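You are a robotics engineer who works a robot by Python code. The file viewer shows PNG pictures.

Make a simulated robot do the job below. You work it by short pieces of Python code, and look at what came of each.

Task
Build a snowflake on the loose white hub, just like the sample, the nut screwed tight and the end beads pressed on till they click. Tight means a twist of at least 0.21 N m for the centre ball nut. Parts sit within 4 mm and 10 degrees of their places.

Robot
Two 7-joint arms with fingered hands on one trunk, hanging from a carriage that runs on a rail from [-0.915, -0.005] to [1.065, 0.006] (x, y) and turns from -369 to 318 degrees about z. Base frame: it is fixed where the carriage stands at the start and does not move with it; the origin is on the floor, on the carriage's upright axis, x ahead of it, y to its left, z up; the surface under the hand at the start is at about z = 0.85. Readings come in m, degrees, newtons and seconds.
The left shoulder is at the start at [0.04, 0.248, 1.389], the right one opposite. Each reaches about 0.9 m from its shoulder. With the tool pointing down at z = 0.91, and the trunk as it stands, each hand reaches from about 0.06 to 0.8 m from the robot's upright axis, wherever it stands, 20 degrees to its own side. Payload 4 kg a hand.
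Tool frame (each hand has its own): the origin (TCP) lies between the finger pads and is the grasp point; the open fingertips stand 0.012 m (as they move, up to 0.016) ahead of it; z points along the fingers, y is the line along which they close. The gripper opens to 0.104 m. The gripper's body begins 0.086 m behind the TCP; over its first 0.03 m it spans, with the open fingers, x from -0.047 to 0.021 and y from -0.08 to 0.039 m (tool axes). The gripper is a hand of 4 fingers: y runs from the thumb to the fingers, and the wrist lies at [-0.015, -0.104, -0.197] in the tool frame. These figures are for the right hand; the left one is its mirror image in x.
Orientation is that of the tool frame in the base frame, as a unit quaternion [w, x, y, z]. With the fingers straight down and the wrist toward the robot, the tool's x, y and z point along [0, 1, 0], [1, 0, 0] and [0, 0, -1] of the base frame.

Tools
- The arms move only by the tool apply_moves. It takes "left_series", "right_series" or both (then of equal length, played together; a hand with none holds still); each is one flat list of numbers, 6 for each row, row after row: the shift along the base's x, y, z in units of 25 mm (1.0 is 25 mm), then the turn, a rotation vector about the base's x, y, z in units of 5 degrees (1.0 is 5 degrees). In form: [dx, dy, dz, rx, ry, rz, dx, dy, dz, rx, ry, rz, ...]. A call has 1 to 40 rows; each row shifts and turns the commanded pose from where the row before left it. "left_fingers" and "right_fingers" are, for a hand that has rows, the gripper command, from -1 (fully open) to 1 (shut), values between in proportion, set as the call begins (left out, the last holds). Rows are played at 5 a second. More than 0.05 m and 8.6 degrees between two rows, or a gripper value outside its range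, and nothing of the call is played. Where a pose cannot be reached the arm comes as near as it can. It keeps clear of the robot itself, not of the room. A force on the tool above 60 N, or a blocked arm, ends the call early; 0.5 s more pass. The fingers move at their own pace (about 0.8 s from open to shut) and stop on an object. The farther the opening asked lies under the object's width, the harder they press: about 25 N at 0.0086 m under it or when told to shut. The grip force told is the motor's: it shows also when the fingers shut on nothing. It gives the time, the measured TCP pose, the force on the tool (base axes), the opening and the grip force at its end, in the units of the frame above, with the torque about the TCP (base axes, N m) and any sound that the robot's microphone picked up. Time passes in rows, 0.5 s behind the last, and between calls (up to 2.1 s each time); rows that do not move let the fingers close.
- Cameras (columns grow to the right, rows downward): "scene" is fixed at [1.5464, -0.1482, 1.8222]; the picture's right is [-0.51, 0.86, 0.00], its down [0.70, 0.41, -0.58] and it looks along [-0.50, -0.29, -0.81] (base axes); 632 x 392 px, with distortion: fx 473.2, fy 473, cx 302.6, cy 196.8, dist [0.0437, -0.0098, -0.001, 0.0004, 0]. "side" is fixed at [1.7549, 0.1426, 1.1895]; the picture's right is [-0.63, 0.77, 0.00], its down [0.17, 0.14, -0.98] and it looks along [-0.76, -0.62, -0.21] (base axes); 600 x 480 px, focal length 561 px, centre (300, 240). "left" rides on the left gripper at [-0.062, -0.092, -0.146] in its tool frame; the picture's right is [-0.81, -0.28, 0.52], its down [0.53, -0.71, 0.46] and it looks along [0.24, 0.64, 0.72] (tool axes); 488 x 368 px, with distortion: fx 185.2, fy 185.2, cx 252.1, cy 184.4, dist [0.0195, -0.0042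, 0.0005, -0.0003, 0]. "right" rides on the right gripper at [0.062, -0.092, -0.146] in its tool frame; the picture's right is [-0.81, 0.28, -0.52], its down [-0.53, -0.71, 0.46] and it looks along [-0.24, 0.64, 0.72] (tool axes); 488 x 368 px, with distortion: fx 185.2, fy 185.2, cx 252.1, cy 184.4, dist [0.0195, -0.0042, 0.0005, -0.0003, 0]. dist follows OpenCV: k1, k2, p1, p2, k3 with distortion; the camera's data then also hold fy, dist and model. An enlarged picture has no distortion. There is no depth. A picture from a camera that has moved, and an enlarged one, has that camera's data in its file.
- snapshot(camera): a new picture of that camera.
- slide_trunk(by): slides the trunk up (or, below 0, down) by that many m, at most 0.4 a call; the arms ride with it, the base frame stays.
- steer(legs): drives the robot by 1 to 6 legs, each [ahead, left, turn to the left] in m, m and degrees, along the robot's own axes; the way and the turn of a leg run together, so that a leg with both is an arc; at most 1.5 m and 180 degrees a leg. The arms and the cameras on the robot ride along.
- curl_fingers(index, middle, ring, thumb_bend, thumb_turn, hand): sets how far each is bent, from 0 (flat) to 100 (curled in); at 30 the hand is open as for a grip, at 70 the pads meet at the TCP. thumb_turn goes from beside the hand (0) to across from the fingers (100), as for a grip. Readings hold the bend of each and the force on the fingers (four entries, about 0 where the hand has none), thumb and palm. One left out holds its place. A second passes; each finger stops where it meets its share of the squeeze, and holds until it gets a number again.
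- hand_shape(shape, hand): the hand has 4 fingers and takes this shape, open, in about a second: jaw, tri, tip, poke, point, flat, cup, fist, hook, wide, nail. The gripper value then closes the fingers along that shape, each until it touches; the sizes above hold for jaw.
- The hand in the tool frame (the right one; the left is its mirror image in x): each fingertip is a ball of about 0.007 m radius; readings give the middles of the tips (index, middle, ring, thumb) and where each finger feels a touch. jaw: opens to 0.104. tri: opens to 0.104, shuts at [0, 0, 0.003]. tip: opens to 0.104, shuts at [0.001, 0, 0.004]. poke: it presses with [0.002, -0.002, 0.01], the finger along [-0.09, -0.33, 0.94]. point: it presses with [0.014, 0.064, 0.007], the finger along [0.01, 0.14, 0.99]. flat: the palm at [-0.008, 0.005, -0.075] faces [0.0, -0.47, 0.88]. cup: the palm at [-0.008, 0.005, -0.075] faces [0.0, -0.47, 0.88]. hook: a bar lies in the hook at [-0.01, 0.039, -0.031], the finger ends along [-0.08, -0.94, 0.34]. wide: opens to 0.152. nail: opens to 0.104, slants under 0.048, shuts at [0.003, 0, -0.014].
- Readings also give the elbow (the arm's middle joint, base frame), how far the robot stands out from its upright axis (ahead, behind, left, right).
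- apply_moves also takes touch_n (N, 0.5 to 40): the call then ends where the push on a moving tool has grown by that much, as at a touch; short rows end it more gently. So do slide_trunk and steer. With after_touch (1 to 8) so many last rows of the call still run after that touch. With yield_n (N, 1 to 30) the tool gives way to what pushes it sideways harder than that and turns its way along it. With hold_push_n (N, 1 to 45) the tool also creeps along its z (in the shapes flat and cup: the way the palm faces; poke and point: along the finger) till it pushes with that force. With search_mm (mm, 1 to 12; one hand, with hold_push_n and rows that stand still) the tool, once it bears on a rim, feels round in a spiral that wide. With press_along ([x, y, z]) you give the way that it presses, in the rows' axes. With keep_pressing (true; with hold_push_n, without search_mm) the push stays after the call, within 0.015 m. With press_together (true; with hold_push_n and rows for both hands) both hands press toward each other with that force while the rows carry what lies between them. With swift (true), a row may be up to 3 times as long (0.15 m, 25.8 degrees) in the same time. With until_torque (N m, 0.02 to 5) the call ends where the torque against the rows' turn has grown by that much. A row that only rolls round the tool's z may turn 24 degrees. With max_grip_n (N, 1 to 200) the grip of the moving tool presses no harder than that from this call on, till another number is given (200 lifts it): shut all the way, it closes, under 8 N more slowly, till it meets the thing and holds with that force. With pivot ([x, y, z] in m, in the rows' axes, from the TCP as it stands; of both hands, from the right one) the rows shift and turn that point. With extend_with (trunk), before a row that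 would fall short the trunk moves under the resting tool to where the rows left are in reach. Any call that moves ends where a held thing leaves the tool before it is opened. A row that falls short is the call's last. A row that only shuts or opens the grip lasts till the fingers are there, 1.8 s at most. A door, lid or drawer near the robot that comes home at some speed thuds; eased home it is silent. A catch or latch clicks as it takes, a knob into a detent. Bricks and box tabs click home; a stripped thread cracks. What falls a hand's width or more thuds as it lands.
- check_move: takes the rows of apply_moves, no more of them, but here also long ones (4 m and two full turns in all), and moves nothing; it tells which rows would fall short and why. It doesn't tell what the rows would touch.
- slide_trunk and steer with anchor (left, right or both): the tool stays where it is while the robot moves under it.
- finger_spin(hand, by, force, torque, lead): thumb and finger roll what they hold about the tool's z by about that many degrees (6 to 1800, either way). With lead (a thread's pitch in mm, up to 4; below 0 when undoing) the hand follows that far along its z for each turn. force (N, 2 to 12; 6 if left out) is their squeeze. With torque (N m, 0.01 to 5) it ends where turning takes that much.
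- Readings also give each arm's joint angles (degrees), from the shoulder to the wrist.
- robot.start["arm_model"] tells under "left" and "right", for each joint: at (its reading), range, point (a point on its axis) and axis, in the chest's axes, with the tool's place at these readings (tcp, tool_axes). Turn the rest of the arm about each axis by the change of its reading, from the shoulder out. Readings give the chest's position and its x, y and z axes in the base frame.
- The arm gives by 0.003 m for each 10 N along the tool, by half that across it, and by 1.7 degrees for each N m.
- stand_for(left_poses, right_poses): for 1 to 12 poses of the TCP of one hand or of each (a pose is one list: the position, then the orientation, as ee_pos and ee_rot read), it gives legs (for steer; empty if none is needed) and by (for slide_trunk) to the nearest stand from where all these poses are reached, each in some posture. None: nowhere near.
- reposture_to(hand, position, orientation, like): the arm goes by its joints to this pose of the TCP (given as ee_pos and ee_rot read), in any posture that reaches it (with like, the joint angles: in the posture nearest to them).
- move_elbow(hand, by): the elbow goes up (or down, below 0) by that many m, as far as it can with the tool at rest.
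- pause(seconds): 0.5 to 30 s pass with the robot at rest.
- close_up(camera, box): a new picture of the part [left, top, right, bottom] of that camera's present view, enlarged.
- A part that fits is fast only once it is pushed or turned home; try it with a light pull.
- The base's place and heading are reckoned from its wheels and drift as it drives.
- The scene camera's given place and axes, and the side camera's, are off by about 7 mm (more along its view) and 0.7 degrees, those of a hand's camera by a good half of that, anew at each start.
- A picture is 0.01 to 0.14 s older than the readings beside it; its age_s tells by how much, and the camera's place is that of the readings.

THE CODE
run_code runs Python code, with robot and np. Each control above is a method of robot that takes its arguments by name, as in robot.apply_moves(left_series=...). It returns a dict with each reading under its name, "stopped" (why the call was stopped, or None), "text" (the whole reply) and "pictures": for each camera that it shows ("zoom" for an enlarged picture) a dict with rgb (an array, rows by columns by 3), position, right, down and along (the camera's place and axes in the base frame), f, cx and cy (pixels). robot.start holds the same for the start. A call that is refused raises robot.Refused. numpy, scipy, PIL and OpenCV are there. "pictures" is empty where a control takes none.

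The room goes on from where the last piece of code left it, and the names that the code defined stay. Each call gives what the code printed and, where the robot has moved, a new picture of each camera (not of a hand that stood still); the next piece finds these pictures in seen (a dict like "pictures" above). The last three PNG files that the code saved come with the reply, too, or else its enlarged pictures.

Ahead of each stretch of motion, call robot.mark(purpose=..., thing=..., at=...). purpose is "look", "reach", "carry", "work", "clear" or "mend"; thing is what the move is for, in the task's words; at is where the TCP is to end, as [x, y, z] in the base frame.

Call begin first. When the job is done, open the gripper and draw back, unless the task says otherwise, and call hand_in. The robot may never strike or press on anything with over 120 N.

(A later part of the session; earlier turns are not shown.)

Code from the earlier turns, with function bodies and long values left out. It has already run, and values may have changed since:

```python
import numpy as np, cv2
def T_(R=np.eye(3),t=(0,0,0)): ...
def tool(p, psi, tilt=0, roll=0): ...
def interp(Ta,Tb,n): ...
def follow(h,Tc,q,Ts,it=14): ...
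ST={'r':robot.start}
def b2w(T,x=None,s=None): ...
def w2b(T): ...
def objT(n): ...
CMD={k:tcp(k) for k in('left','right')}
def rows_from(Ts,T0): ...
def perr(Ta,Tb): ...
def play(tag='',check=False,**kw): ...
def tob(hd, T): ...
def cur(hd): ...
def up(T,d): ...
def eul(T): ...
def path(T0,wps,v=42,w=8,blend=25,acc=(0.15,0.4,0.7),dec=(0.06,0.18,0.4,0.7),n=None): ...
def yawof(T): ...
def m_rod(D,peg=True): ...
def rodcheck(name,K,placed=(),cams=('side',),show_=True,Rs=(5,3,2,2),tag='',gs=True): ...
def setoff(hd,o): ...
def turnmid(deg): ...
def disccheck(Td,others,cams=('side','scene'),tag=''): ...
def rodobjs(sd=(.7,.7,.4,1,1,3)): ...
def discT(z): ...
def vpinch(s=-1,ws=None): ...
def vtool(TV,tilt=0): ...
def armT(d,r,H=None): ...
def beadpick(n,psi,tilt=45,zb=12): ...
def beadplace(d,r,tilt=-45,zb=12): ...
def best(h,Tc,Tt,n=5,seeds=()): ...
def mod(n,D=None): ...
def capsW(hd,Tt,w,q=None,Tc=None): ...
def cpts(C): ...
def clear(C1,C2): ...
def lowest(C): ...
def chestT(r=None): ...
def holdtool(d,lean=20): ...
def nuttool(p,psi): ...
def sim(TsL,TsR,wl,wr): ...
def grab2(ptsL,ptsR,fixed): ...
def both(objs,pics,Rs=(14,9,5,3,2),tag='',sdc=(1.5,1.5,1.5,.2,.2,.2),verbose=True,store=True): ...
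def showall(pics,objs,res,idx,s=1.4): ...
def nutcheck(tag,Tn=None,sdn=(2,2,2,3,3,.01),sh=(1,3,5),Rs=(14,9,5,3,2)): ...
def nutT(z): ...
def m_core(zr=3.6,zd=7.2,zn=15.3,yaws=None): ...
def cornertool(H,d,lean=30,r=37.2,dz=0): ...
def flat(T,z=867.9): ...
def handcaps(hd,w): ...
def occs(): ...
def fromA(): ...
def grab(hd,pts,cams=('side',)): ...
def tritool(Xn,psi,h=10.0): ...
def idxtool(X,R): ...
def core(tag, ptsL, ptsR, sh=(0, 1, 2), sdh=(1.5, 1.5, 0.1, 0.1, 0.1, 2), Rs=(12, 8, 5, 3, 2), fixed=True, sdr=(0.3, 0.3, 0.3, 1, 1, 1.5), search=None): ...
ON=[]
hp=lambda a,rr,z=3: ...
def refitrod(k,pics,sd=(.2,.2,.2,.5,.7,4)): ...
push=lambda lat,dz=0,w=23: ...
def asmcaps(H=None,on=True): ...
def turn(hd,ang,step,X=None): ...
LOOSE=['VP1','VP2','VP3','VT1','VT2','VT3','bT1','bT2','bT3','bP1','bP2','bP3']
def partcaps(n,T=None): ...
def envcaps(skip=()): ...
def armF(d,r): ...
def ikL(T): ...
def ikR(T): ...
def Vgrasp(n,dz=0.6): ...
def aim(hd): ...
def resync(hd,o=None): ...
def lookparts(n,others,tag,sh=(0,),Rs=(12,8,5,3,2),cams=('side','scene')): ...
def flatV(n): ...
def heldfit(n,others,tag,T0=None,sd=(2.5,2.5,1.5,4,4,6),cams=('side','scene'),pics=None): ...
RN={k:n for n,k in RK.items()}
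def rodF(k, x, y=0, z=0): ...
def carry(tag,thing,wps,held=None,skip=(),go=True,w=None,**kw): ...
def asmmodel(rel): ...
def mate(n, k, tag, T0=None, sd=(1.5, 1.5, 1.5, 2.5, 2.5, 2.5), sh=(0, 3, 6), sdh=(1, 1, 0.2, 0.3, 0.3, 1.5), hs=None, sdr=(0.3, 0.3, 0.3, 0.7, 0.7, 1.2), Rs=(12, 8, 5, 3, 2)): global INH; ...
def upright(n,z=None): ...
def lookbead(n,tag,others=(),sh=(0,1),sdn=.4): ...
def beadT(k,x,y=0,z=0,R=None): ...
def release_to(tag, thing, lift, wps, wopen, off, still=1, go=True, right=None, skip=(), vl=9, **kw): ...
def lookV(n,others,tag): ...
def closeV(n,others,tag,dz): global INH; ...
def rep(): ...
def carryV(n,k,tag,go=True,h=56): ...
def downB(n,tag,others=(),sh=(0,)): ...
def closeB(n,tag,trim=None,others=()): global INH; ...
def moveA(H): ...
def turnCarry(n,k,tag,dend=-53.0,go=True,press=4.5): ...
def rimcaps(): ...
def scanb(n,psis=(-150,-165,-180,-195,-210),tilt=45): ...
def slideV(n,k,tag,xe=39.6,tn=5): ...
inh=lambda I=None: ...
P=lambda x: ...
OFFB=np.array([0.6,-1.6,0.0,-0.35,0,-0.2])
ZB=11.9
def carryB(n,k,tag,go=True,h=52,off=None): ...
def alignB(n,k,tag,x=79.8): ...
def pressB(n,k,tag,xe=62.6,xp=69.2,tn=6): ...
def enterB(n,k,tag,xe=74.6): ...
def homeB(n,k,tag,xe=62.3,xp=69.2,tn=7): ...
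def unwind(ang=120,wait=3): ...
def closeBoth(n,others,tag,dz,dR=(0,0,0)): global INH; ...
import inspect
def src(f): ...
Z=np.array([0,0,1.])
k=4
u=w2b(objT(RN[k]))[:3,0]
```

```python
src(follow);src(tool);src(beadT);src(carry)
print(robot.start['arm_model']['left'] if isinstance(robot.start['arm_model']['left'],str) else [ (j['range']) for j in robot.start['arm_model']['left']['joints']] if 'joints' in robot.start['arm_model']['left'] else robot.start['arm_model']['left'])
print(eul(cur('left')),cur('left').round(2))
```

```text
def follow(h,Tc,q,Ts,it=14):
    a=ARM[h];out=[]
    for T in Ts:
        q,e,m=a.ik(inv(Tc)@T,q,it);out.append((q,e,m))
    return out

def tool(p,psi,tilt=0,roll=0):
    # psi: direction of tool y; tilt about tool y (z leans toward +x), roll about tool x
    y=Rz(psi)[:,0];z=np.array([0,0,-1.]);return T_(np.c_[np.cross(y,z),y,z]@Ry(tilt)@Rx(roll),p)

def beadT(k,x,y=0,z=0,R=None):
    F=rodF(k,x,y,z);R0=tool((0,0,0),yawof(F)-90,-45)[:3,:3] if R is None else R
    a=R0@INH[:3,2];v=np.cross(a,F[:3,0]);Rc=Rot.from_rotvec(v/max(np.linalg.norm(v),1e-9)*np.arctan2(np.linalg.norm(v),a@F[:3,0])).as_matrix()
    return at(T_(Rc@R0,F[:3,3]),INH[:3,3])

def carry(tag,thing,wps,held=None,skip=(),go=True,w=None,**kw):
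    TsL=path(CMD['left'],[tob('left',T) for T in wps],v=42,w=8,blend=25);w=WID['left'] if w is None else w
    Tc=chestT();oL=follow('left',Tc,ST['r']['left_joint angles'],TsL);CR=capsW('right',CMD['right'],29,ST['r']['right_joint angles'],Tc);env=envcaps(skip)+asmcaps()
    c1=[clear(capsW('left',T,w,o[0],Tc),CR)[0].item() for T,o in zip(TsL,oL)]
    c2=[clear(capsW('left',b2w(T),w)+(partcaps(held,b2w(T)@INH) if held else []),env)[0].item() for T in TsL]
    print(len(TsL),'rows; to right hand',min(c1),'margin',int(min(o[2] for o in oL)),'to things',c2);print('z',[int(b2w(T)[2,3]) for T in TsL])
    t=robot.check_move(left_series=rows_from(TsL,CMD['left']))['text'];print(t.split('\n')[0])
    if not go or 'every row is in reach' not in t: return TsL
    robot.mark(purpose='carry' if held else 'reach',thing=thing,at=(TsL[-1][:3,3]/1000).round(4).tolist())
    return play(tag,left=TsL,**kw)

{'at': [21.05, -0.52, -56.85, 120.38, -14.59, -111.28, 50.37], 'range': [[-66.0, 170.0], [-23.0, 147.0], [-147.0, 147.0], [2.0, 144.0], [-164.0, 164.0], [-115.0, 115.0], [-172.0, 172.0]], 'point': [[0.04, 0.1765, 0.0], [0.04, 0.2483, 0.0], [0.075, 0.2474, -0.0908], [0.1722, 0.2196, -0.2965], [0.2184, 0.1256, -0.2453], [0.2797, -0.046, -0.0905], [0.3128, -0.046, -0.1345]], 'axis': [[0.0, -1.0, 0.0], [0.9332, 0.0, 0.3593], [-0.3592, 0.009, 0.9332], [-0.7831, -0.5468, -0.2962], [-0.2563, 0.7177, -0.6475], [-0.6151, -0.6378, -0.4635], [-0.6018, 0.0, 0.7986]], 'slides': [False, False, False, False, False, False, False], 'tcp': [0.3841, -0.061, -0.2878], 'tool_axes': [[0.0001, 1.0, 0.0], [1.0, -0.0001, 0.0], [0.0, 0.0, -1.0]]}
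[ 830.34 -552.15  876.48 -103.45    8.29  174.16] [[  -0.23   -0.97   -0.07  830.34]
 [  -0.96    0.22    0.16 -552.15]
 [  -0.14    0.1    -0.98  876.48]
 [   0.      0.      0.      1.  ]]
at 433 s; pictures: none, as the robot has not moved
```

```python
b='bP2'
for PSI in(-165,-180,-195):
    G=beadpick(b,PSI,45,ZB)
    TsL=release_to('x','pink bead',[Z*14,u*14+Z*46],[up(G,64),up(G,34)],16,OFFB,go=False)
    o=follow('left',chestT(),ST['r']['left_joint angles'],TsL)
    for p in o[::2]: print('   ',np.round(p[0]).astype(int),round(float(p[1]),2),int(p[2]))
    print(robot.check_move(left_series=rows_from(TsL,CMD['left']))['text'][:600])
```

```text
21 rows; to right hand 30.4 margin 0 to things [0.0, 0.1, 1.3, 5.6, 17.3, 32.8, 36.4, 40.7, 64.4, 80.9, 107.1, 138.7, 140.6, 104.0, 71.0, 43.8, 33.4, 24.9, 15.6, 11.0, 9.4]
low [863, 865, 869, 877, 890, 907, 910, 911, 912, 913, 913, 914, 914, 915, 916, 916, 917, 906, 895, 889, 887]
every row is in reach
    [ 65  23 -99  54 -48  50 102] 0.0 45
    [ 63  24 -92  55 -55  52 105] 0.0 46
    [ 63  26 -88  58 -59  54 109] 0.0 48
    [ 63  41 -89  80 -69  45 119] 0.0 52
    [ 60  58 -91 103 -91  33 136] 0.0 36
    [  39   72  -75  120 -120   29  153] 0.0 19
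    [ -25   81  -22  131 -154   23  172] 1.98 0
    [ -57   27   19  136 -126   37   99] 0.0 8
    [ -59   -1   32  134 -107   44   60] 0.0 7
    [ -56   -8   35  130 -102   48   48] 0.0 10
    [ -55   -8   34  128 -102   47   47] 0.0 10
every row is in reach
left fingertips at the last pose, as now bent (base frame): [[1.235, -0.339, 0.894], [1.235, -0.301, 0.947], [1.239, -0.307, 0.963], [1.254, -0.334, 0.896]]
21 rows; to right hand 30.4 margin 0 to things [0.0, 0.1, 1.3, 5.6, 17.3, 32.8, 36.6, 41.1, 64.1, 81.6, 108.4, 141.1, 139.2, 104.0, 70.8, 44.7, 33.9, 24.9, 15.6, 10.9, 9.4]
low [863, 865, 869, 877, 890, 907, 910, 911, 911, 912, 913, 914, 914, 915, 916, 917, 917, 906, 895, 889, 887]
every row is in reach
    [ 65  23 -99  54 -48  50 102] 0.0 45
    [ 63  24 -92  55 -55  52 105] 0.0 46
    [ 63  26 -88  58 -59  54 109] 0.0 48
    [ 62  40 -88  80 -68  46 117] 0.0 55
    [ 58  57 -89 102 -84  35 125] 0.0 42
    [  47   73  -84  117 -103   25  134] 0.0 26
    [  22   87  -70  128 -137   12  155] 0.0 16
    [  95  111 -147  132 -130    5  126] 27.72 0
    [  45  106 -119  130 -103  -27   96] 0.0 14
    [  18  100 -100  125 -100  -39   93] 0.0 19
    [  6  99 -89 124 -98 -41  93] 0.0 20
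every row is in reach
left fingertips at the last pose, as now bent (base frame): [[1.236, -0.337, 0.894], [1.246, -0.3, 0.947], [1.248, -0.307, 0.963], [1.256, -0.337, 0.896]]
21 rows; to right hand 30.4 margin 17 to things [0.0, 0.1, 1.3, 5.6, 17.3, 32.9, 36.8, 41.6, 64.0, 82.4, 110.0, 143.4, 132.6, 104.4, 71.6, 46.2, 34.6, 25.0, 15.6, 10.9, 9.4]
low [863, 865, 869, 877, 890, 907, 910, 910, 911, 912, 912, 913, 914, 915, 916, 916, 917, 906, 895, 889, 887]
every row is in reach
    [ 65  23 -99  54 -48  50 102] 0.0 45
    [ 63  24 -92  55 -55  52 105] 0.0 46
    [ 63  26 -88  58 -59  54 109] 0.0 48
    [ 62  40 -87  79 -67  47 114] 0.0 58
    [ 57  57 -87 100 -78  37 116] 0.0 44
    [ 47  73 -84 115 -86  27 112] 0.0 29
    [ 34  88 -81 124 -79  12  92] 0.0 20
    [  64  101 -121  127   -2    9   -1] 0.0 17
    [  60  110 -127  124   23   22  -40] 0.0 19
    [  37  103 -113  120   46   32  -62] 0.0 24
    [ 20 101 -98 118  53  35 -67] 0.0 25
every row is in reach
left fingertips at the last pose, as now bent (base frame): [[1.236, -0.335, 0.894], [1.255, -0.302, 0.947], [1.255, -0.309, 0.963], [1.255, -0.34, 0.896]]
at 433 s; pictures: scene, side
```

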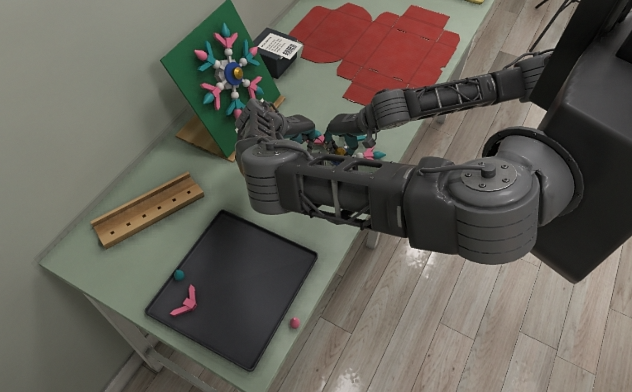

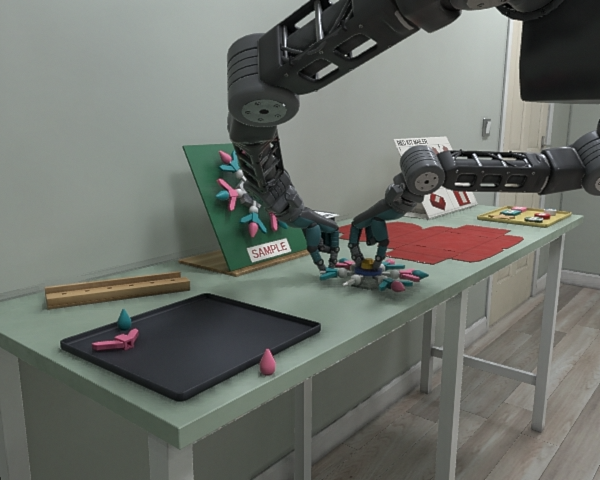

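```python
q0=ST['r']['left_joint angles'];Tc=chestT()
for psi in(-120,-135,-150,-165,-180,-195,-205,-215,-225,-240):
    G=beadpick(b,psi,45,ZB);C0=CMD['left']
    T1=path(C0,[up(C0,14),T_(t=u*14+Z*46)@C0,w2b(up(G,64)),w2b(G)],v=14,w=3,blend=22)
    Fk=lambda x,z=0:tool(rodF(4,x+12,0,z)[:3,3],yawof(rodF(4,0))-90,-45)
    T2=path(T1[-1],[w2b(up(G,62)),w2b(Fk(114,36)),w2b(Fk(84))],v=14,w=3,blend=25)
    o=follow('left',Tc,q0,T1+T2);Q=np.array([p[0] for p in o]);n1=len(T1)
    t=robot.check_move(left_series=rows_from((T1+T2)[3::4],C0))['text'].split('\n')[0]
    print(psi,'travel',np.abs(np.diff(Q,axis=0)).sum(0).round().astype(int),'min|q6|',np.abs(Q[:n1,5]).min().round(),np.abs(Q[n1:,5]).min().round(),'marg',int(min(p[2] for p in o)),'pick',Q[n1-1].round().astype(int),'end',Q[-1].round().astype(int),'rim',clear(capsW('left',G,31),rimcaps())[0],t[:60])
```

```text
-120 travel [216 157 192 203 202 192 187] min|q6| 18.0 18.0 marg 0 pick [ -49  -23   22  128 -164   18  103] end [ 37  23 -43  51 -78  60 148] rim 2.1 left hand would fall short: row 7, 8, 9, 10, 11, 12, 13, 14,
-135 travel [223 162 195 201 247 173 222] min|q6| 21.0 21.0 marg 2 pick [ -54  -19   23  127 -135   21   78] end [ 37  24 -46  51 -76  59 148] rim 5.7 every row is in reach
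-150 travel [227 157 211 198 238 149 247] min|q6| 26.0 26.0 marg 5 pick [ -57   -6   24  125 -111   26   59] end [ 39  25 -49  51 -73  58 147] rim 10.3 every row is in reach
-165 travel [221 170 231 191 211 101 267] min|q6| 34.0 44.0 marg 8 pick [-54  -5  32 122 -99  43  42] end [ 40  26 -54  51 -68  56 146] rim 15.7 every row is in reach
-180 travel [378 187 366 163 393 191 348] min|q6| 2.0 1.0 marg 0 pick [ -6  93 -78 117 -98 -42  92] end [-66 147  22  75  55  43  89] rim 19.2 every row is in reach
-195 travel [191 165 203 153 335 153 421] min|q6| 6.0 8.0 marg 0 pick [ -2  94 -79 112  56  38 -71] end [-66 147  22  75  55  43  89] rim 13.4 every row is in reach
-205 travel [172 177 171 166 298 121 379] min|q6| 14.0 17.0 marg 20 pick [ -1  95 -77 109  38  37 -58] end [ 58  30 -96  51 -25  45 133] rim 9.9 every row is in reach
-215 travel [141 175 142 158 238  90 351] min|q6| 23.0 26.0 marg 24 pick [  0  94 -74 105  20  39 -46] end [ 58  30 -96  51 -25  45 133] rim 6.6 every row is in reach
-225 travel [130 172 124 150 190  63 329] min|q6| 31.0 35.0 marg 27 pick [  1  93 -71 102   4  44 -36] end [ 58  30 -96  51 -25  45 133] rim 3.9 every row is in reach
-240 travel [123 165 106 137 136  33 307] min|q6| 44.0 45.0 marg 33 pick [  2  90 -67  97 -17  53 -26] end [ 58  30 -96  51 -25  45 133] rim 0.7 every row is in reach
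at 433 s; pictures: scene, side
```

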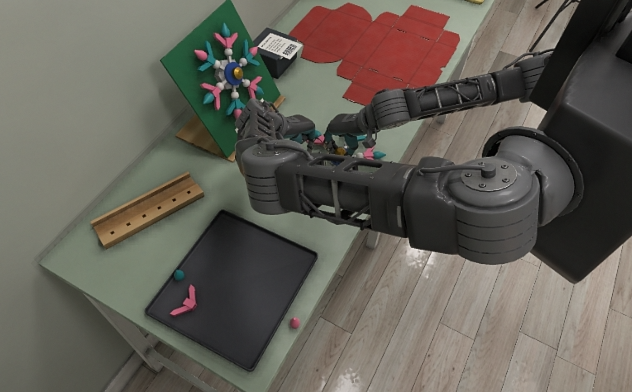

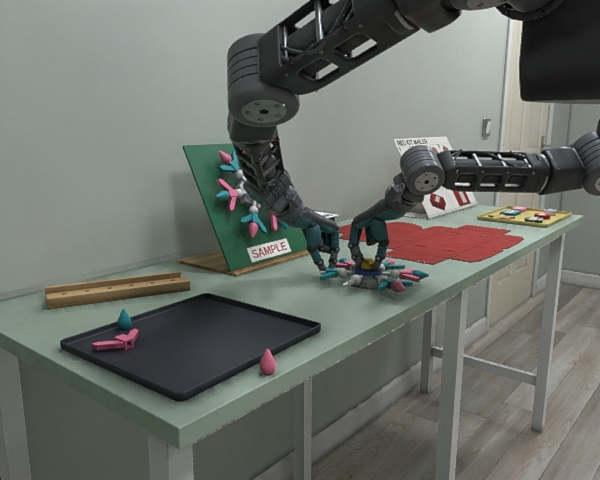

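```python
PSI=-205;G=beadpick(b,PSI,45,ZB)
r=release_to('toB5','pink bead',[Z*14,u*14+Z*46],[up(G,64),up(G,34)],16,OFFB)
pics=lookbead(b,'overB5',others=[],sh=(0,1,2),sdn=.5)
```

```text
21 rows; to right hand 30.4 margin 20 to things [0.0, 0.1, 1.3, 5.6, 17.3, 32.9, 36.9, 41.9, 63.9, 82.7, 111.3, 145.0, 128.8, 104.1, 72.8, 47.5, 35.2, 25.0, 15.6, 10.9, 9.4]
low [863, 865, 869, 877, 890, 907, 910, 910, 911, 911, 912, 913, 914, 914, 915, 916, 917, 906, 895, 889, 887]
every row is in reach
left W [1240.  -337.4  900.1] meas-cmd [-0.    1.42  1.82  0.25 -0.02  0.3 ] F [0.4, -0.3, 0.3] M [0.02, 0.0, 0.01] w 0.0168 g 0.0 ff [0.0, 0.1, 0.0, 0.1, 0.0, 0.0] elb [1.4883, -0.0899, 1.3431] q [84.9, 114.6, -145.7, 115.7, -13.4, 31.5, -15.6]
t 438.7 chest [0.9401, 0.0064, 1.3566] stopped None ["left joints allow a turn about the tool's z of: [40.0, 0.0]"]
n 215 med 0.25 worst 0.28
left err [ 0.1   0.27  0.82  0.05  0.06 -0.  ] true-cmd [ 0.7  -1.33  0.82 -0.3   0.06 -0.2 ]
bP2 moved [-0.05 -0.05  0.  ]
tips from the bead base (lean way, pinch way, up) [[0.3, -15.5, 45.7], [-0.1, 15.3, 46.8]]
at 439 s; pictures: scene, left, side, a.png, b.png, c.png
```

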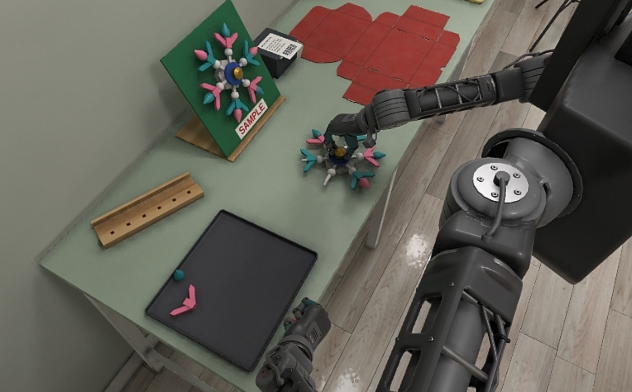

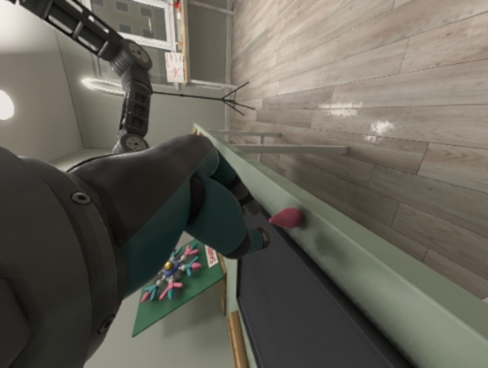

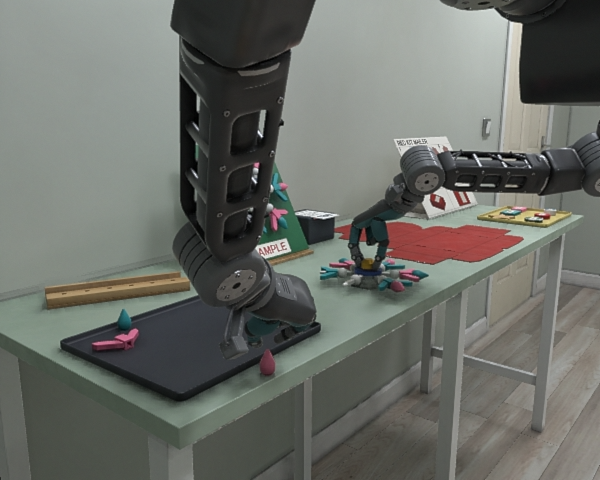

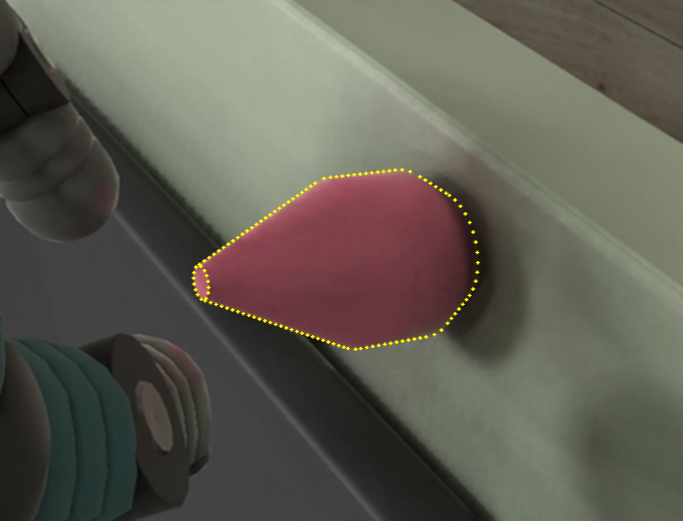

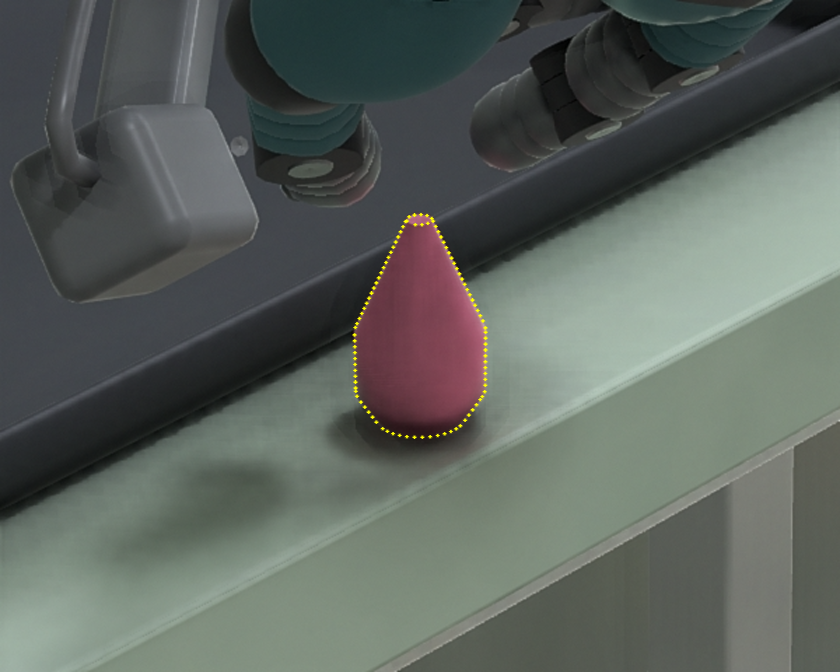

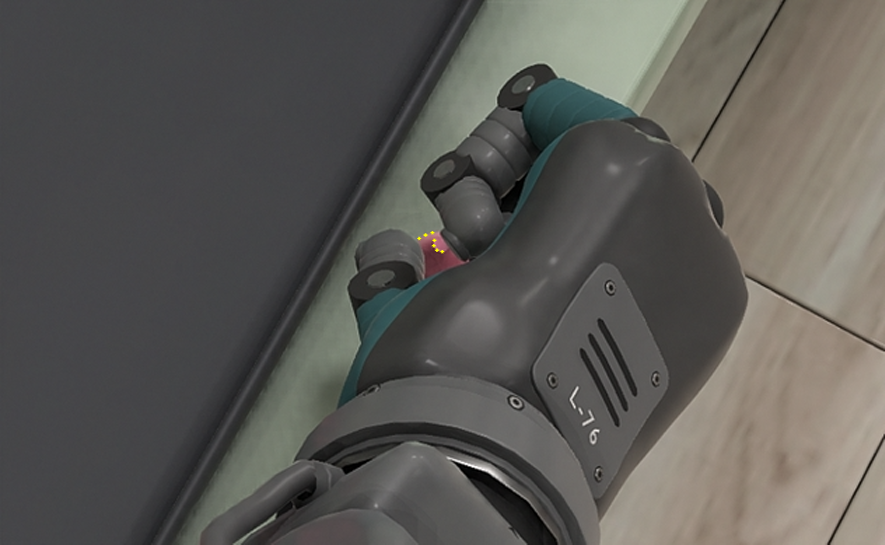

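```python
setoff('left',perr(cur('left'),b2w(CMD['left']))+[-0.4,0.3,0.0,0,0,0])
G=beadpick(b,PSI,45,ZB);T1=path(CMD['left'],[tob('left',G)],v=11)
Fk=lambda x,z=0:tool(rodF(4,x+12,0,z)[:3,3],yawof(rodF(4,0))-90,-45)
T2=path(T1[-1],[w2b(up(G,62)),w2b(Fk(114,36)),w2b(Fk(84)),w2b(Fk(62))],v=42,w=8,blend=25)
t=robot.check_move(left_series=rows_from(T1+T2,CMD['left']))['text'];print(len(T1),len(T2),t)
if 'every row is in reach' in t: pics=downB(b,'downB5',[],sh=(0,1))
```

```text
8 21 every row is in reach
left fingertips at the last pose, as now bent (base frame): [[0.844, -0.547, 0.87], [0.884, -0.571, 0.899], [0.897, -0.583, 0.894], [0.87, -0.53, 0.87]]
left W [1240.8 -338.1  863.1] meas-cmd [ 0.55  1.27 -0.33  0.29 -0.02  0.15] F [0.7, -0.2, -0.5] M [0.0, 0.0, -0.02] w 0.0293 g 0.1 ff [0.0, 0.0, 0.1, 0.0, 0.0, 0.0] elb [1.4819, -0.173, 1.343] q [75.4, 98.7, -147.8, 109.0, 21.7, 32.9, -45.7]
t 440.8 chest [0.9408, 0.0059, 1.3615] stopped None ["left joints allow a turn about the tool's z of: [30.0, -200.0]"]
[[0.0006, 0.0216, 0.0035], [0.0087, -0.0043, -0.0467], [0.0249, -0.0065, -0.056], [-0.0003, -0.0225, 0.003]] None
n 119 med 0.29 worst 0.35
left err [ 1.3   0.11 -0.29  0.01 -0.03  0.03] true-cmd [ 1.6  -0.92  0.53 -0.29  0.03 -0.18]
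bP2 moved [0.01 0.03 0.  ]
tips from the bead base (lean way, pinch way, up) [[-0.0, -20.8, 11.9], [-1.0, 23.3, 11.6]]
at 441 s; pictures: scene, left, side, a.png, b.png
```

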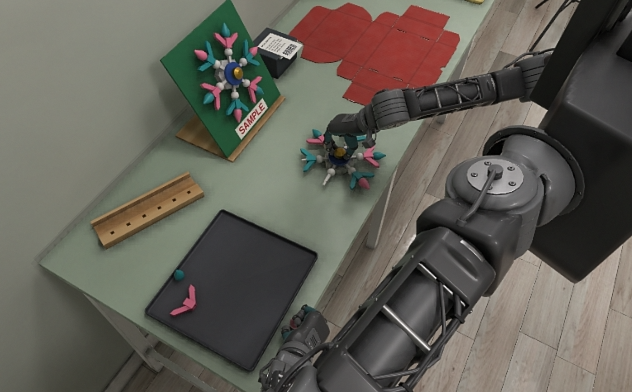

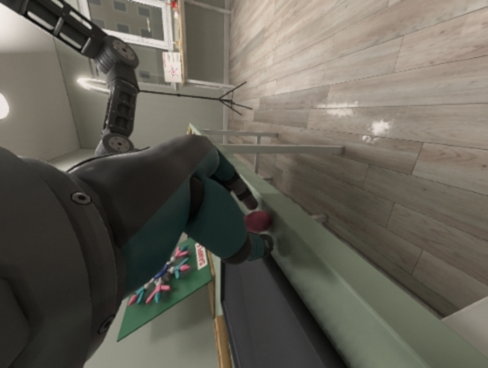

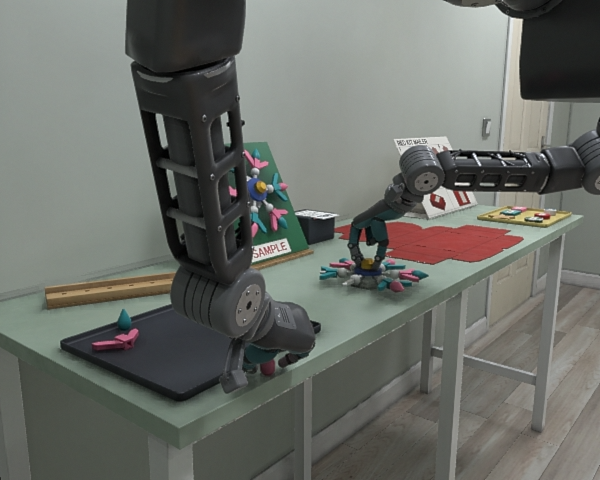

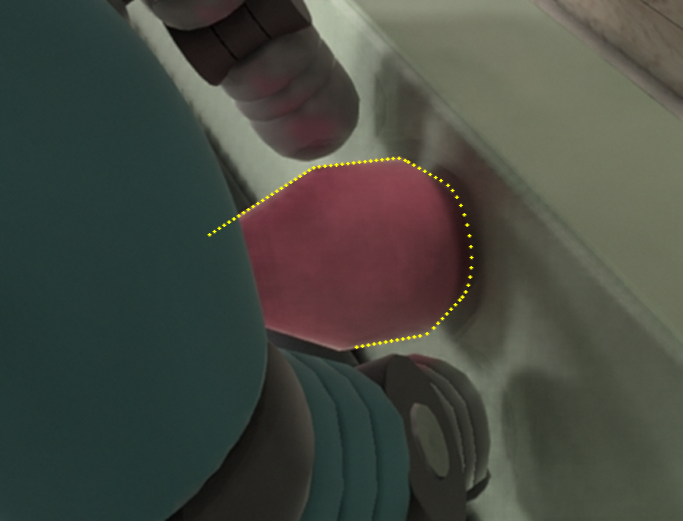

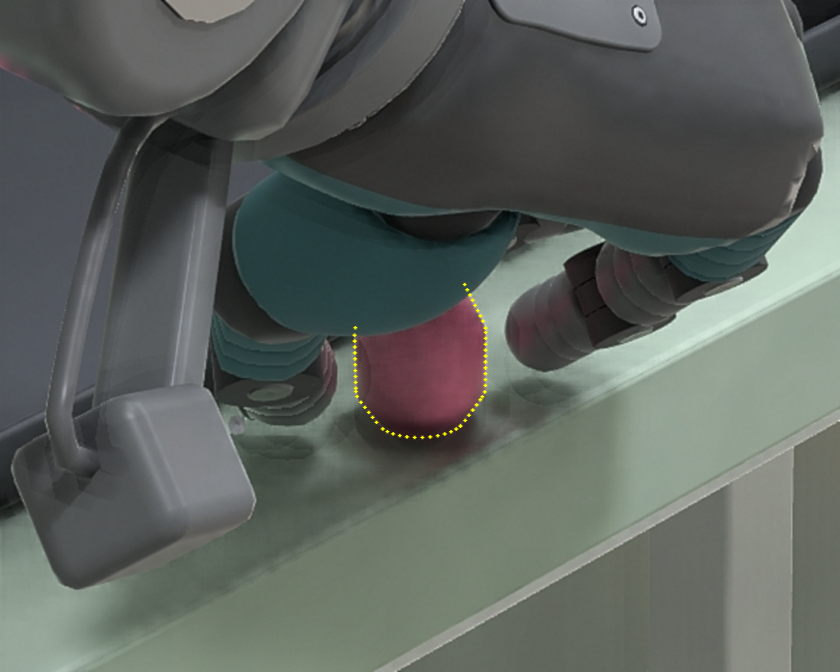

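```python
pics=closeB(b,'closeB5',[0.5,-0.9,0.2],[])
core('coreB5',[],[hp(240,70),hp(0,0)],sh=None,search=(1,1,.1,.1,.1,2),Rs=(14,9,5,3,2));rep()
```

```text
left W [1240.9 -338.1  863.2] meas-cmd [ 1.67  1.35 -0.43  0.3   0.04  0.3 ] F [0.2, -0.2, 0.1] M [0.0, 0.02, 0.0] w 0.0293 g 0.0 ff [0.0, 0.1, 0.0, 0.0, 0.0, 0.0] elb [1.4819, -0.173, 1.343] q [75.4, 98.7, -147.8, 109.0, 21.6, 32.9, -45.7]
t 441.1 chest [0.9408, 0.0059, 1.3615] stopped None ["left joints allow a turn about the tool's z of: [30.0, -200.0]"]
left W [1240.6 -338.3  863.5] meas-cmd [ 1.37  1.15 -0.13  0.3   0.04  0.3 ] F [0.4, 0.5, 0.6] M [0.0, 0.01, 0.01] w 0.0185 g 16.0 ff [13.6, 0.0, 0.0, 0.0, 13.4, 0.1] elb [1.4831, -0.1755, 1.3443] q [75.4, 98.8, -147.8, 109.0, 21.6, 32.9, -45.6]
t 442.8 chest [0.9408, 0.0058, 1.3616] stopped None ["left joints allow a turn about the tool's z of: [30.0, -200.0]"]
[[-0.0029, 0.0137, 0.004], [0.0096, -0.0033, -0.054], [0.025, -0.008, -0.0635], [0.0002, -0.0156, 0.0017]] [[-0.0024, 0.0092, 0.0026], None, None, [-0.0004, -0.0112, 0.0027]]
search [ 0.83  1.36  0.69 -3.07  3.07  0.  ] score 1.83
n 92 med 0.25 worst 0.2
left err [ 0.3  -0.34 -0.13  0.   -0.01  0.02] true-cmd [ 1.9  -1.26  0.4  -0.29  0.02 -0.16]
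bP2 [1240.48 -342.28  850.6    -0.04    2.41   -3.86] moved [ 0.6   0.37  0.6  -3.86  2.41  0.04]
pinch point in tool [-0.51 -0.15  1.55] axis [ 0.649 -0.01  -0.761]
search [-0.27 -0.51 -0.   -0.02 -0.01 -0.73] score 2.29
n 4197 med 0.44 worst 0.55
right err [0.04 0.32 0.32 0.14 0.19 0.23] true-cmd [-0.74 -3.18  4.27 -0.67  0.34  0.03]
hub [ 799.91 -468.84  867.81   64.71    0.09   -0.14] nut [ 0.05 -0.06 15.05] tips {0: [0.7, 0.8], 1: [-0.3, 0.9], 2: [-0.7, 0.4], 3: [-0.1, 0.0], 4: [0.1, 0.2], 5: [-1.3, -0.0]}
  VT3 arm 0 r,side,up [63.   0.2 -0.3] yaw,up [2.3 0.7] roll -0.1
  bP3 arm 0 r,side,up [89.1  0.7  0.4] yaw,up [0.4 0.7] tip [123.1   0.9   0.8]
  VP2 arm 1 r,side,up [63.6 -0.3  0.1] yaw,up [0.5 0.4] roll -0.1
  bT2 arm 1 r,side,up [89.2 -0.4  0.5] yaw,up [0.4 0.4] tip [123.2  -0.2   0.7]
  VT2 arm 2 r,side,up [63.2 -0.3 -0.2] yaw,up [0.  0.4] roll -0.2
  bP1 arm 2 r,side,up [89.3 -0.7  0.3] yaw,up [-0.2  0.4] tip [123.3  -0.8   0.6]
  VP3 arm 3 r,side,up [63.1  0.2 -0.4] yaw,up [0.2 0.4] roll -0.1
  bT3 arm 3 r,side,up [88.9 -0.3 -0. ] yaw,up [-0.  0.] tip [122.9  -0.3   0. ]
  VT1 arm 4 r,side,up [63.4 -0.1 -0.4] yaw,up [1.1 0.2] roll -0.3
at 443 s; pictures: scene, left, side, a.png, b.png
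```

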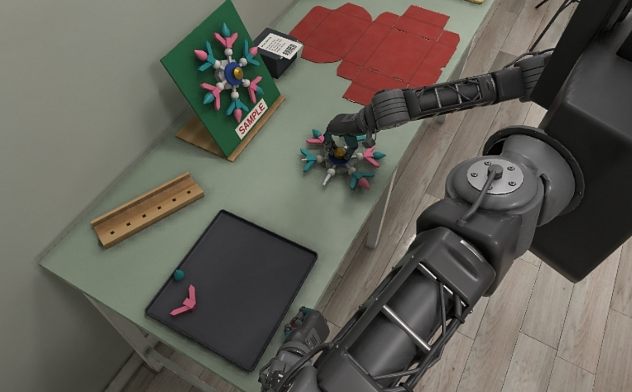

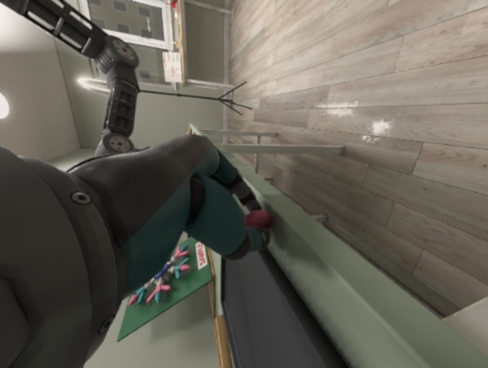

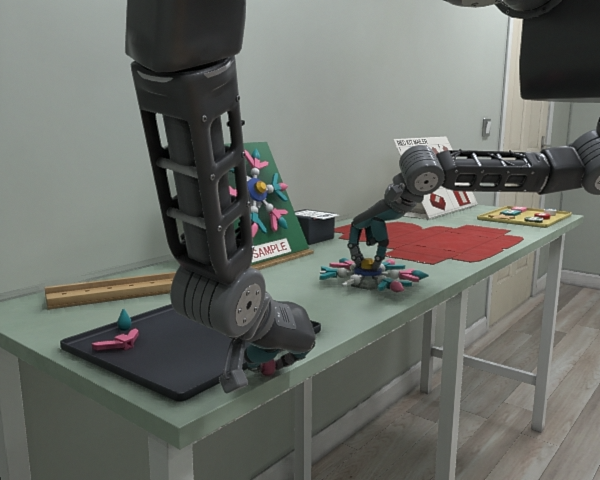

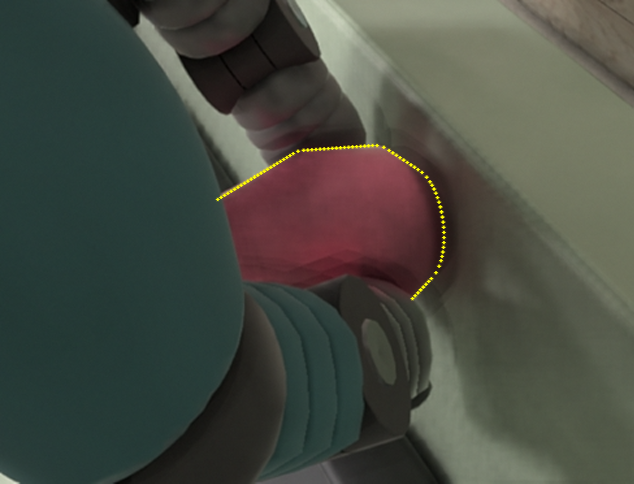

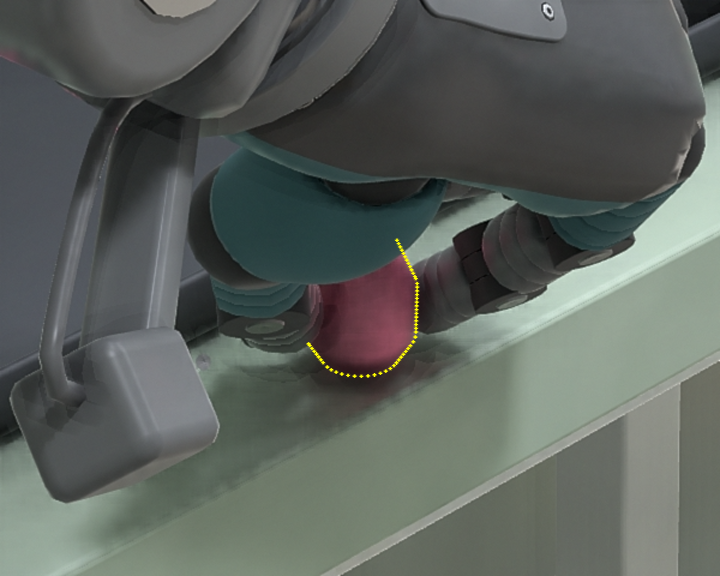

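```python
r=carryB(b,4,'carryB5',h=62,off=np.array([-0.3,-0.9,-0.7,-0.2,-0.2,0]))
if not isinstance(r,list): pics=mate(b,4,'preB5',sd=(1.5,1.5,1.5,3,3,.01),sh=(0,3,7))
```

```text
20 rows; to right hand 79.8 margin 23 to things [196.3, 197.4, 201.6, 197.6, 195.3, 195.5, 200.3, 186.6, 159.6, 135.5, 115.0, 98.8, 73.8, 55.4, 47.7, 46.9, 26.4, 13.5, 6.3, 3.8]
z [869, 886, 915, 924, 923, 921, 920, 919, 918, 917, 915, 914, 913, 912, 911, 909, 888, 875, 873, 873]
every row is in reach
left W [ 868.2 -566.3  873.4] meas-cmd [-0.79  0.98  0.12 -0.14  0.01  0.1 ] F [-0.3, -0.2, -0.6] M [-0.03, 0.0, 0.01] w 0.0179 g 16.4 ff [13.9, 0.0, 0.0, 0.0, 13.9, 0.1] elb [1.1987, -0.3812, 1.1823] q [53.5, 26.8, -84.9, 42.8, -32.7, 54.0, 134.2]
t 447.2 chest [0.9399, 0.0057, 1.3592] stopped None ["left joints allow a turn about the tool's z of: [10.0, -30.0]"]
[[-0.0029, 0.0137, 0.004], [0.0089, -0.0026, -0.0594], [0.0251, -0.0033, -0.0662], [-0.0038, -0.0151, 0.0029]] [[-0.0024, 0.0096, 0.0031], None, None, [-0.0027, -0.0111, 0.0023]]
search [ 0.27  0.81 -1.84  6.04 -1.67 -0.  ] score 2.47
n 6189 med 0.36 worst 0.54
left err [-0.25  0.11 -0.11 -0.04 -0.05 -0.  ] true-cmd [-0.49  1.16  0.1  -0.03 -0.16 -0.09]
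right err [-0.03 -0.09 -0.09 -0.01  0.03  0.01] true-cmd [-0.81 -3.23  3.97 -0.51  0.28 -0.14]
bP2 on rod 4 xyz [81.01  1.2   3.78] yaw,up [ 2.11 -5.94]
hub [ 799.8  -468.75  867.84   64.54    0.07   -0.15] rod in hub [-0.03  0.07  0.19 -0.15  0.49 -0.23] pinch in tool [-2.32 -0.04  2.31]
at 447 s; pictures: scene, left, side, a.png, b.png, c.png
```

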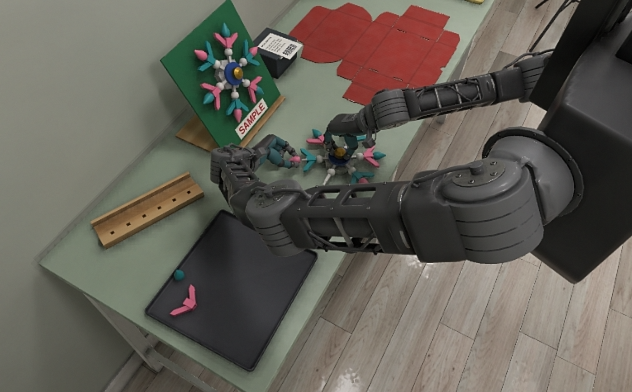

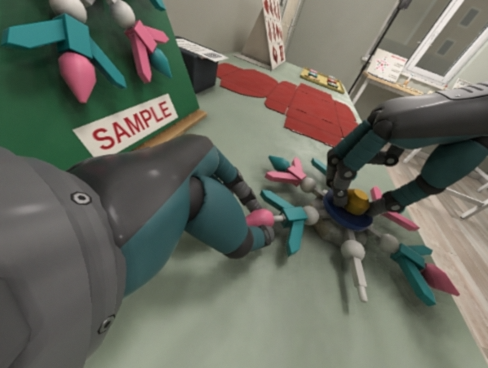

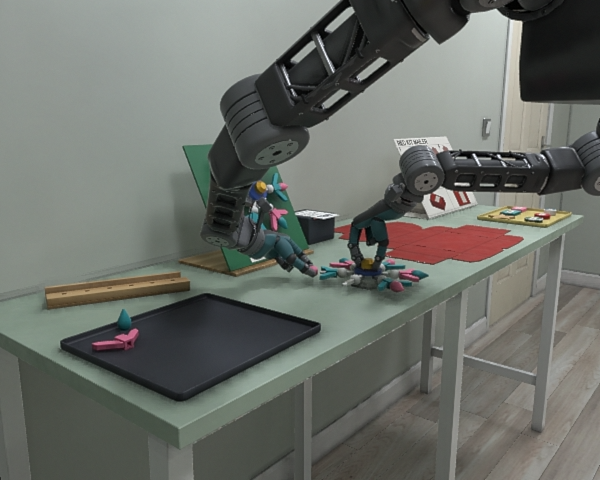

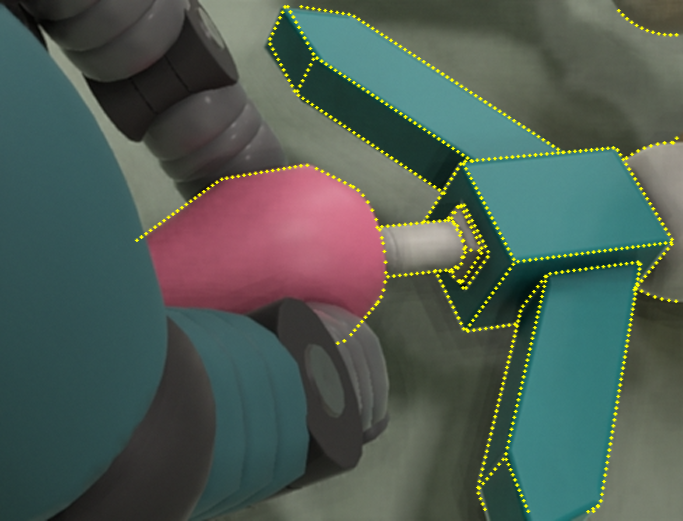

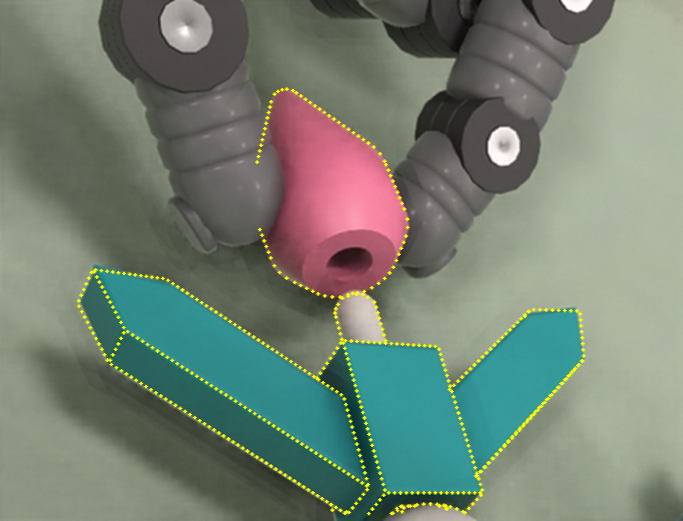

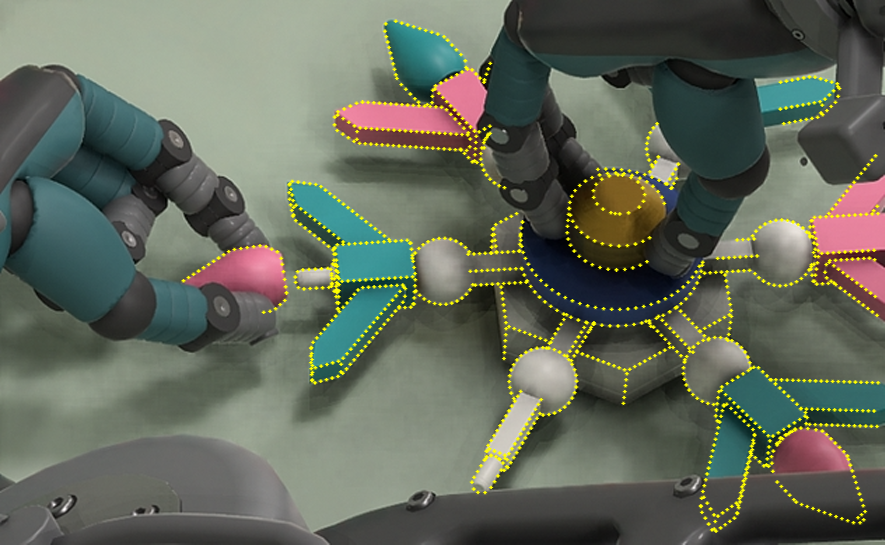

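```python
Rk=cur('left')[:3,:3];Ts=interp(CMD['left'],tob('left',beadT(4,80,R=Rk)),2)+[tob('left',beadT(4,x,R=Rk)) for x in(74,68,62)]
t=robot.check_move(left_series=rows_from(Ts,CMD['left']))['text'];print(t, lowest(capsW('left',b2w(Ts[-1]),20)))
if 'every row is in reach' in t: pics=alignB(b,4,'alignB5',x=80)
```

```text
every row is in reach
left fingertips at the last pose, as now bent (base frame): [[0.844, -0.549, 0.871], [0.885, -0.585, 0.908], [0.895, -0.598, 0.902], [0.87, -0.534, 0.872]] (np.float64(860.7), 3)
left W [ 867.5 -566.3  871.8] meas-cmd [0.51 1.18 0.7  0.11 0.12 0.29] F [0.3, -0.8, -0.5] M [0.0, -0.01, -0.01] w 0.0179 g 16.3 ff [13.8, 0.0, 0.0, 0.1, 13.9, 0.1] elb [1.2073, -0.3833, 1.1891] q [55.4, 28.7, -87.5, 48.2, -36.4, 49.4, 135.3]
t 448.1 chest [0.94, 0.0057, 1.3592] stopped None ["left joints allow a turn about the tool's z of: [20.0, -20.0]"]
search [-0.03 -0.05 -0.05 -0.41  0.15 -0.  ] score 2.67
n 6080 med 0.34 worst 0.62
left err [ 0.05  0.03  0.03 -0.02  0.03  0.02] true-cmd [-0.18  1.47  0.75  0.2   0.1   0.13]
right err [ 0.03  0.01  0.02  0.01  0.04 -0.02] true-cmd [-0.66 -3.22  3.98 -0.5   0.33 -0.19]
bP2 on rod 4 xyz [79.85  0.47  0.98] yaw,up [0.53 0.12]
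hub [ 799.91 -468.72  867.85   64.5     0.03   -0.13] rod in hub [-0.04  0.16  0.34 -0.34  0.78 -0.01] pinch in tool [-2.3   0.02  2.38]
at 448 s; pictures: scene, left, side, a.png, b.png
```

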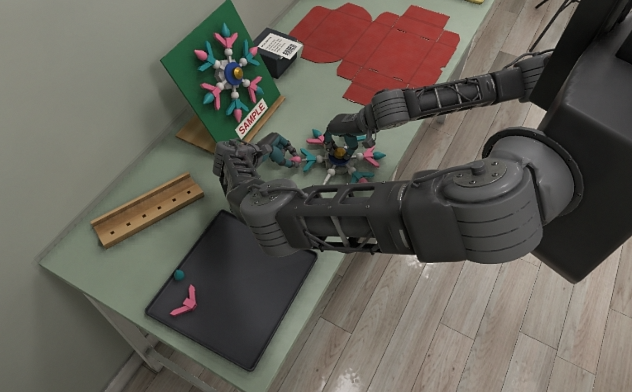

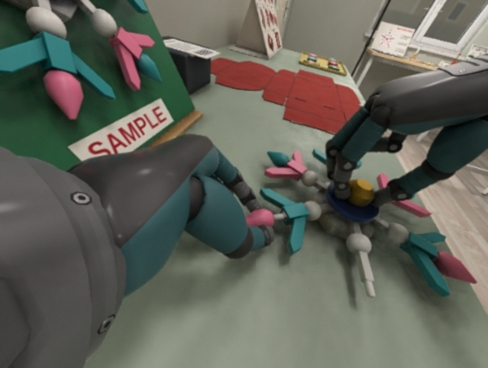

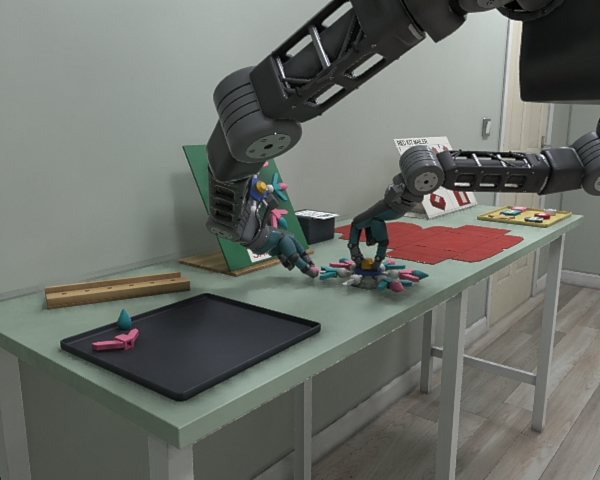

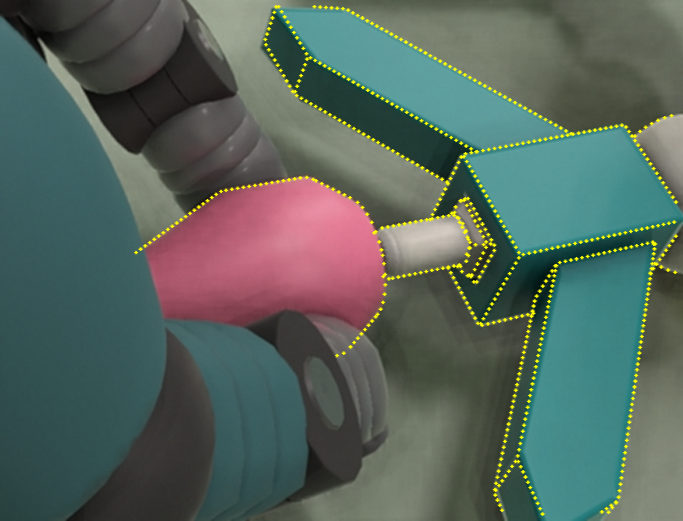

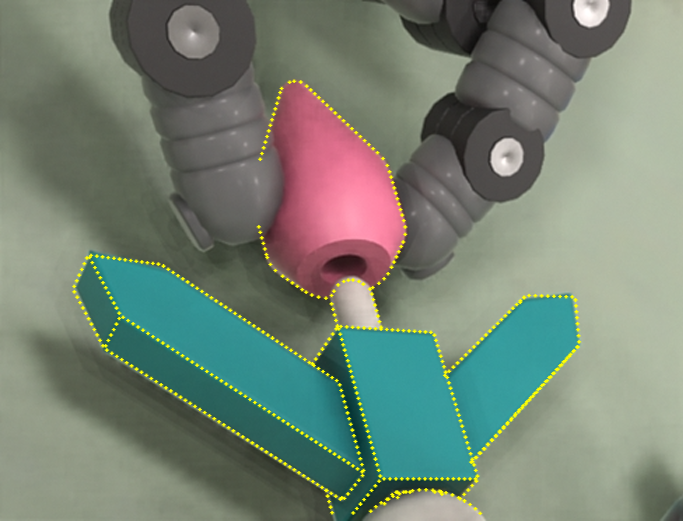

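```python
pics=enterB(b,4,'enterB5')
```

```text
left W [ 862.9 -562.3  871.1] meas-cmd [-0.66  1.14  0.96 -0.05  0.06  0.28] F [0.3, -0.1, 0.3] M [0.01, -0.01, 0.01] w 0.0179 g 16.4 ff [14.1, 0.1, 0.0, 0.0, 13.9, 0.1] elb [1.2073, -0.3833, 1.1891] q [55.3, 28.6, -87.7, 48.6, -36.6, 49.2, 135.3]
t 449.2 chest [0.94, 0.0057, 1.3592] stopped None ["left joints allow a turn about the tool's z of: [20.0, -20.0]"]
[[-0.0029, 0.0137, 0.004], [0.0089, -0.0026, -0.0594], [0.0251, -0.0033, -0.0662], [-0.0037, -0.0161, 0.0029]] [[0.0095, 0.0161, 0.0033], [-0.0095, 0.0172, 0.0037], [-0.0257, -0.0038, -0.0664], [0.0006, -0.0198, 0.0036]]
search [-0.   -0.04  0.29  0.38 -0.62  0.  ] score 2.56
n 6045 med 0.35 worst 0.66
left err [-0.02  0.02  0.01 -0.02 -0.02  0.01] true-cmd [0.45 1.22 0.84 0.1  0.05 0.19]
right err [-0.01  0.    0.01  0.01  0.01 -0.  ] true-cmd [-0.6  -3.16  4.04 -0.48  0.38 -0.23]
bP2 on rod 4 xyz [75.45  0.61  0.33] yaw,up [-0.78 -0.38]
hub [ 799.92 -468.69  867.86   64.45   -0.02   -0.09] rod in hub [-0.04  0.24  0.47 -0.36  0.94  0.12] pinch in tool [-2.07 -0.05  2.23]
at 449 s; pictures: scene, left, side, a.png, b.png
```

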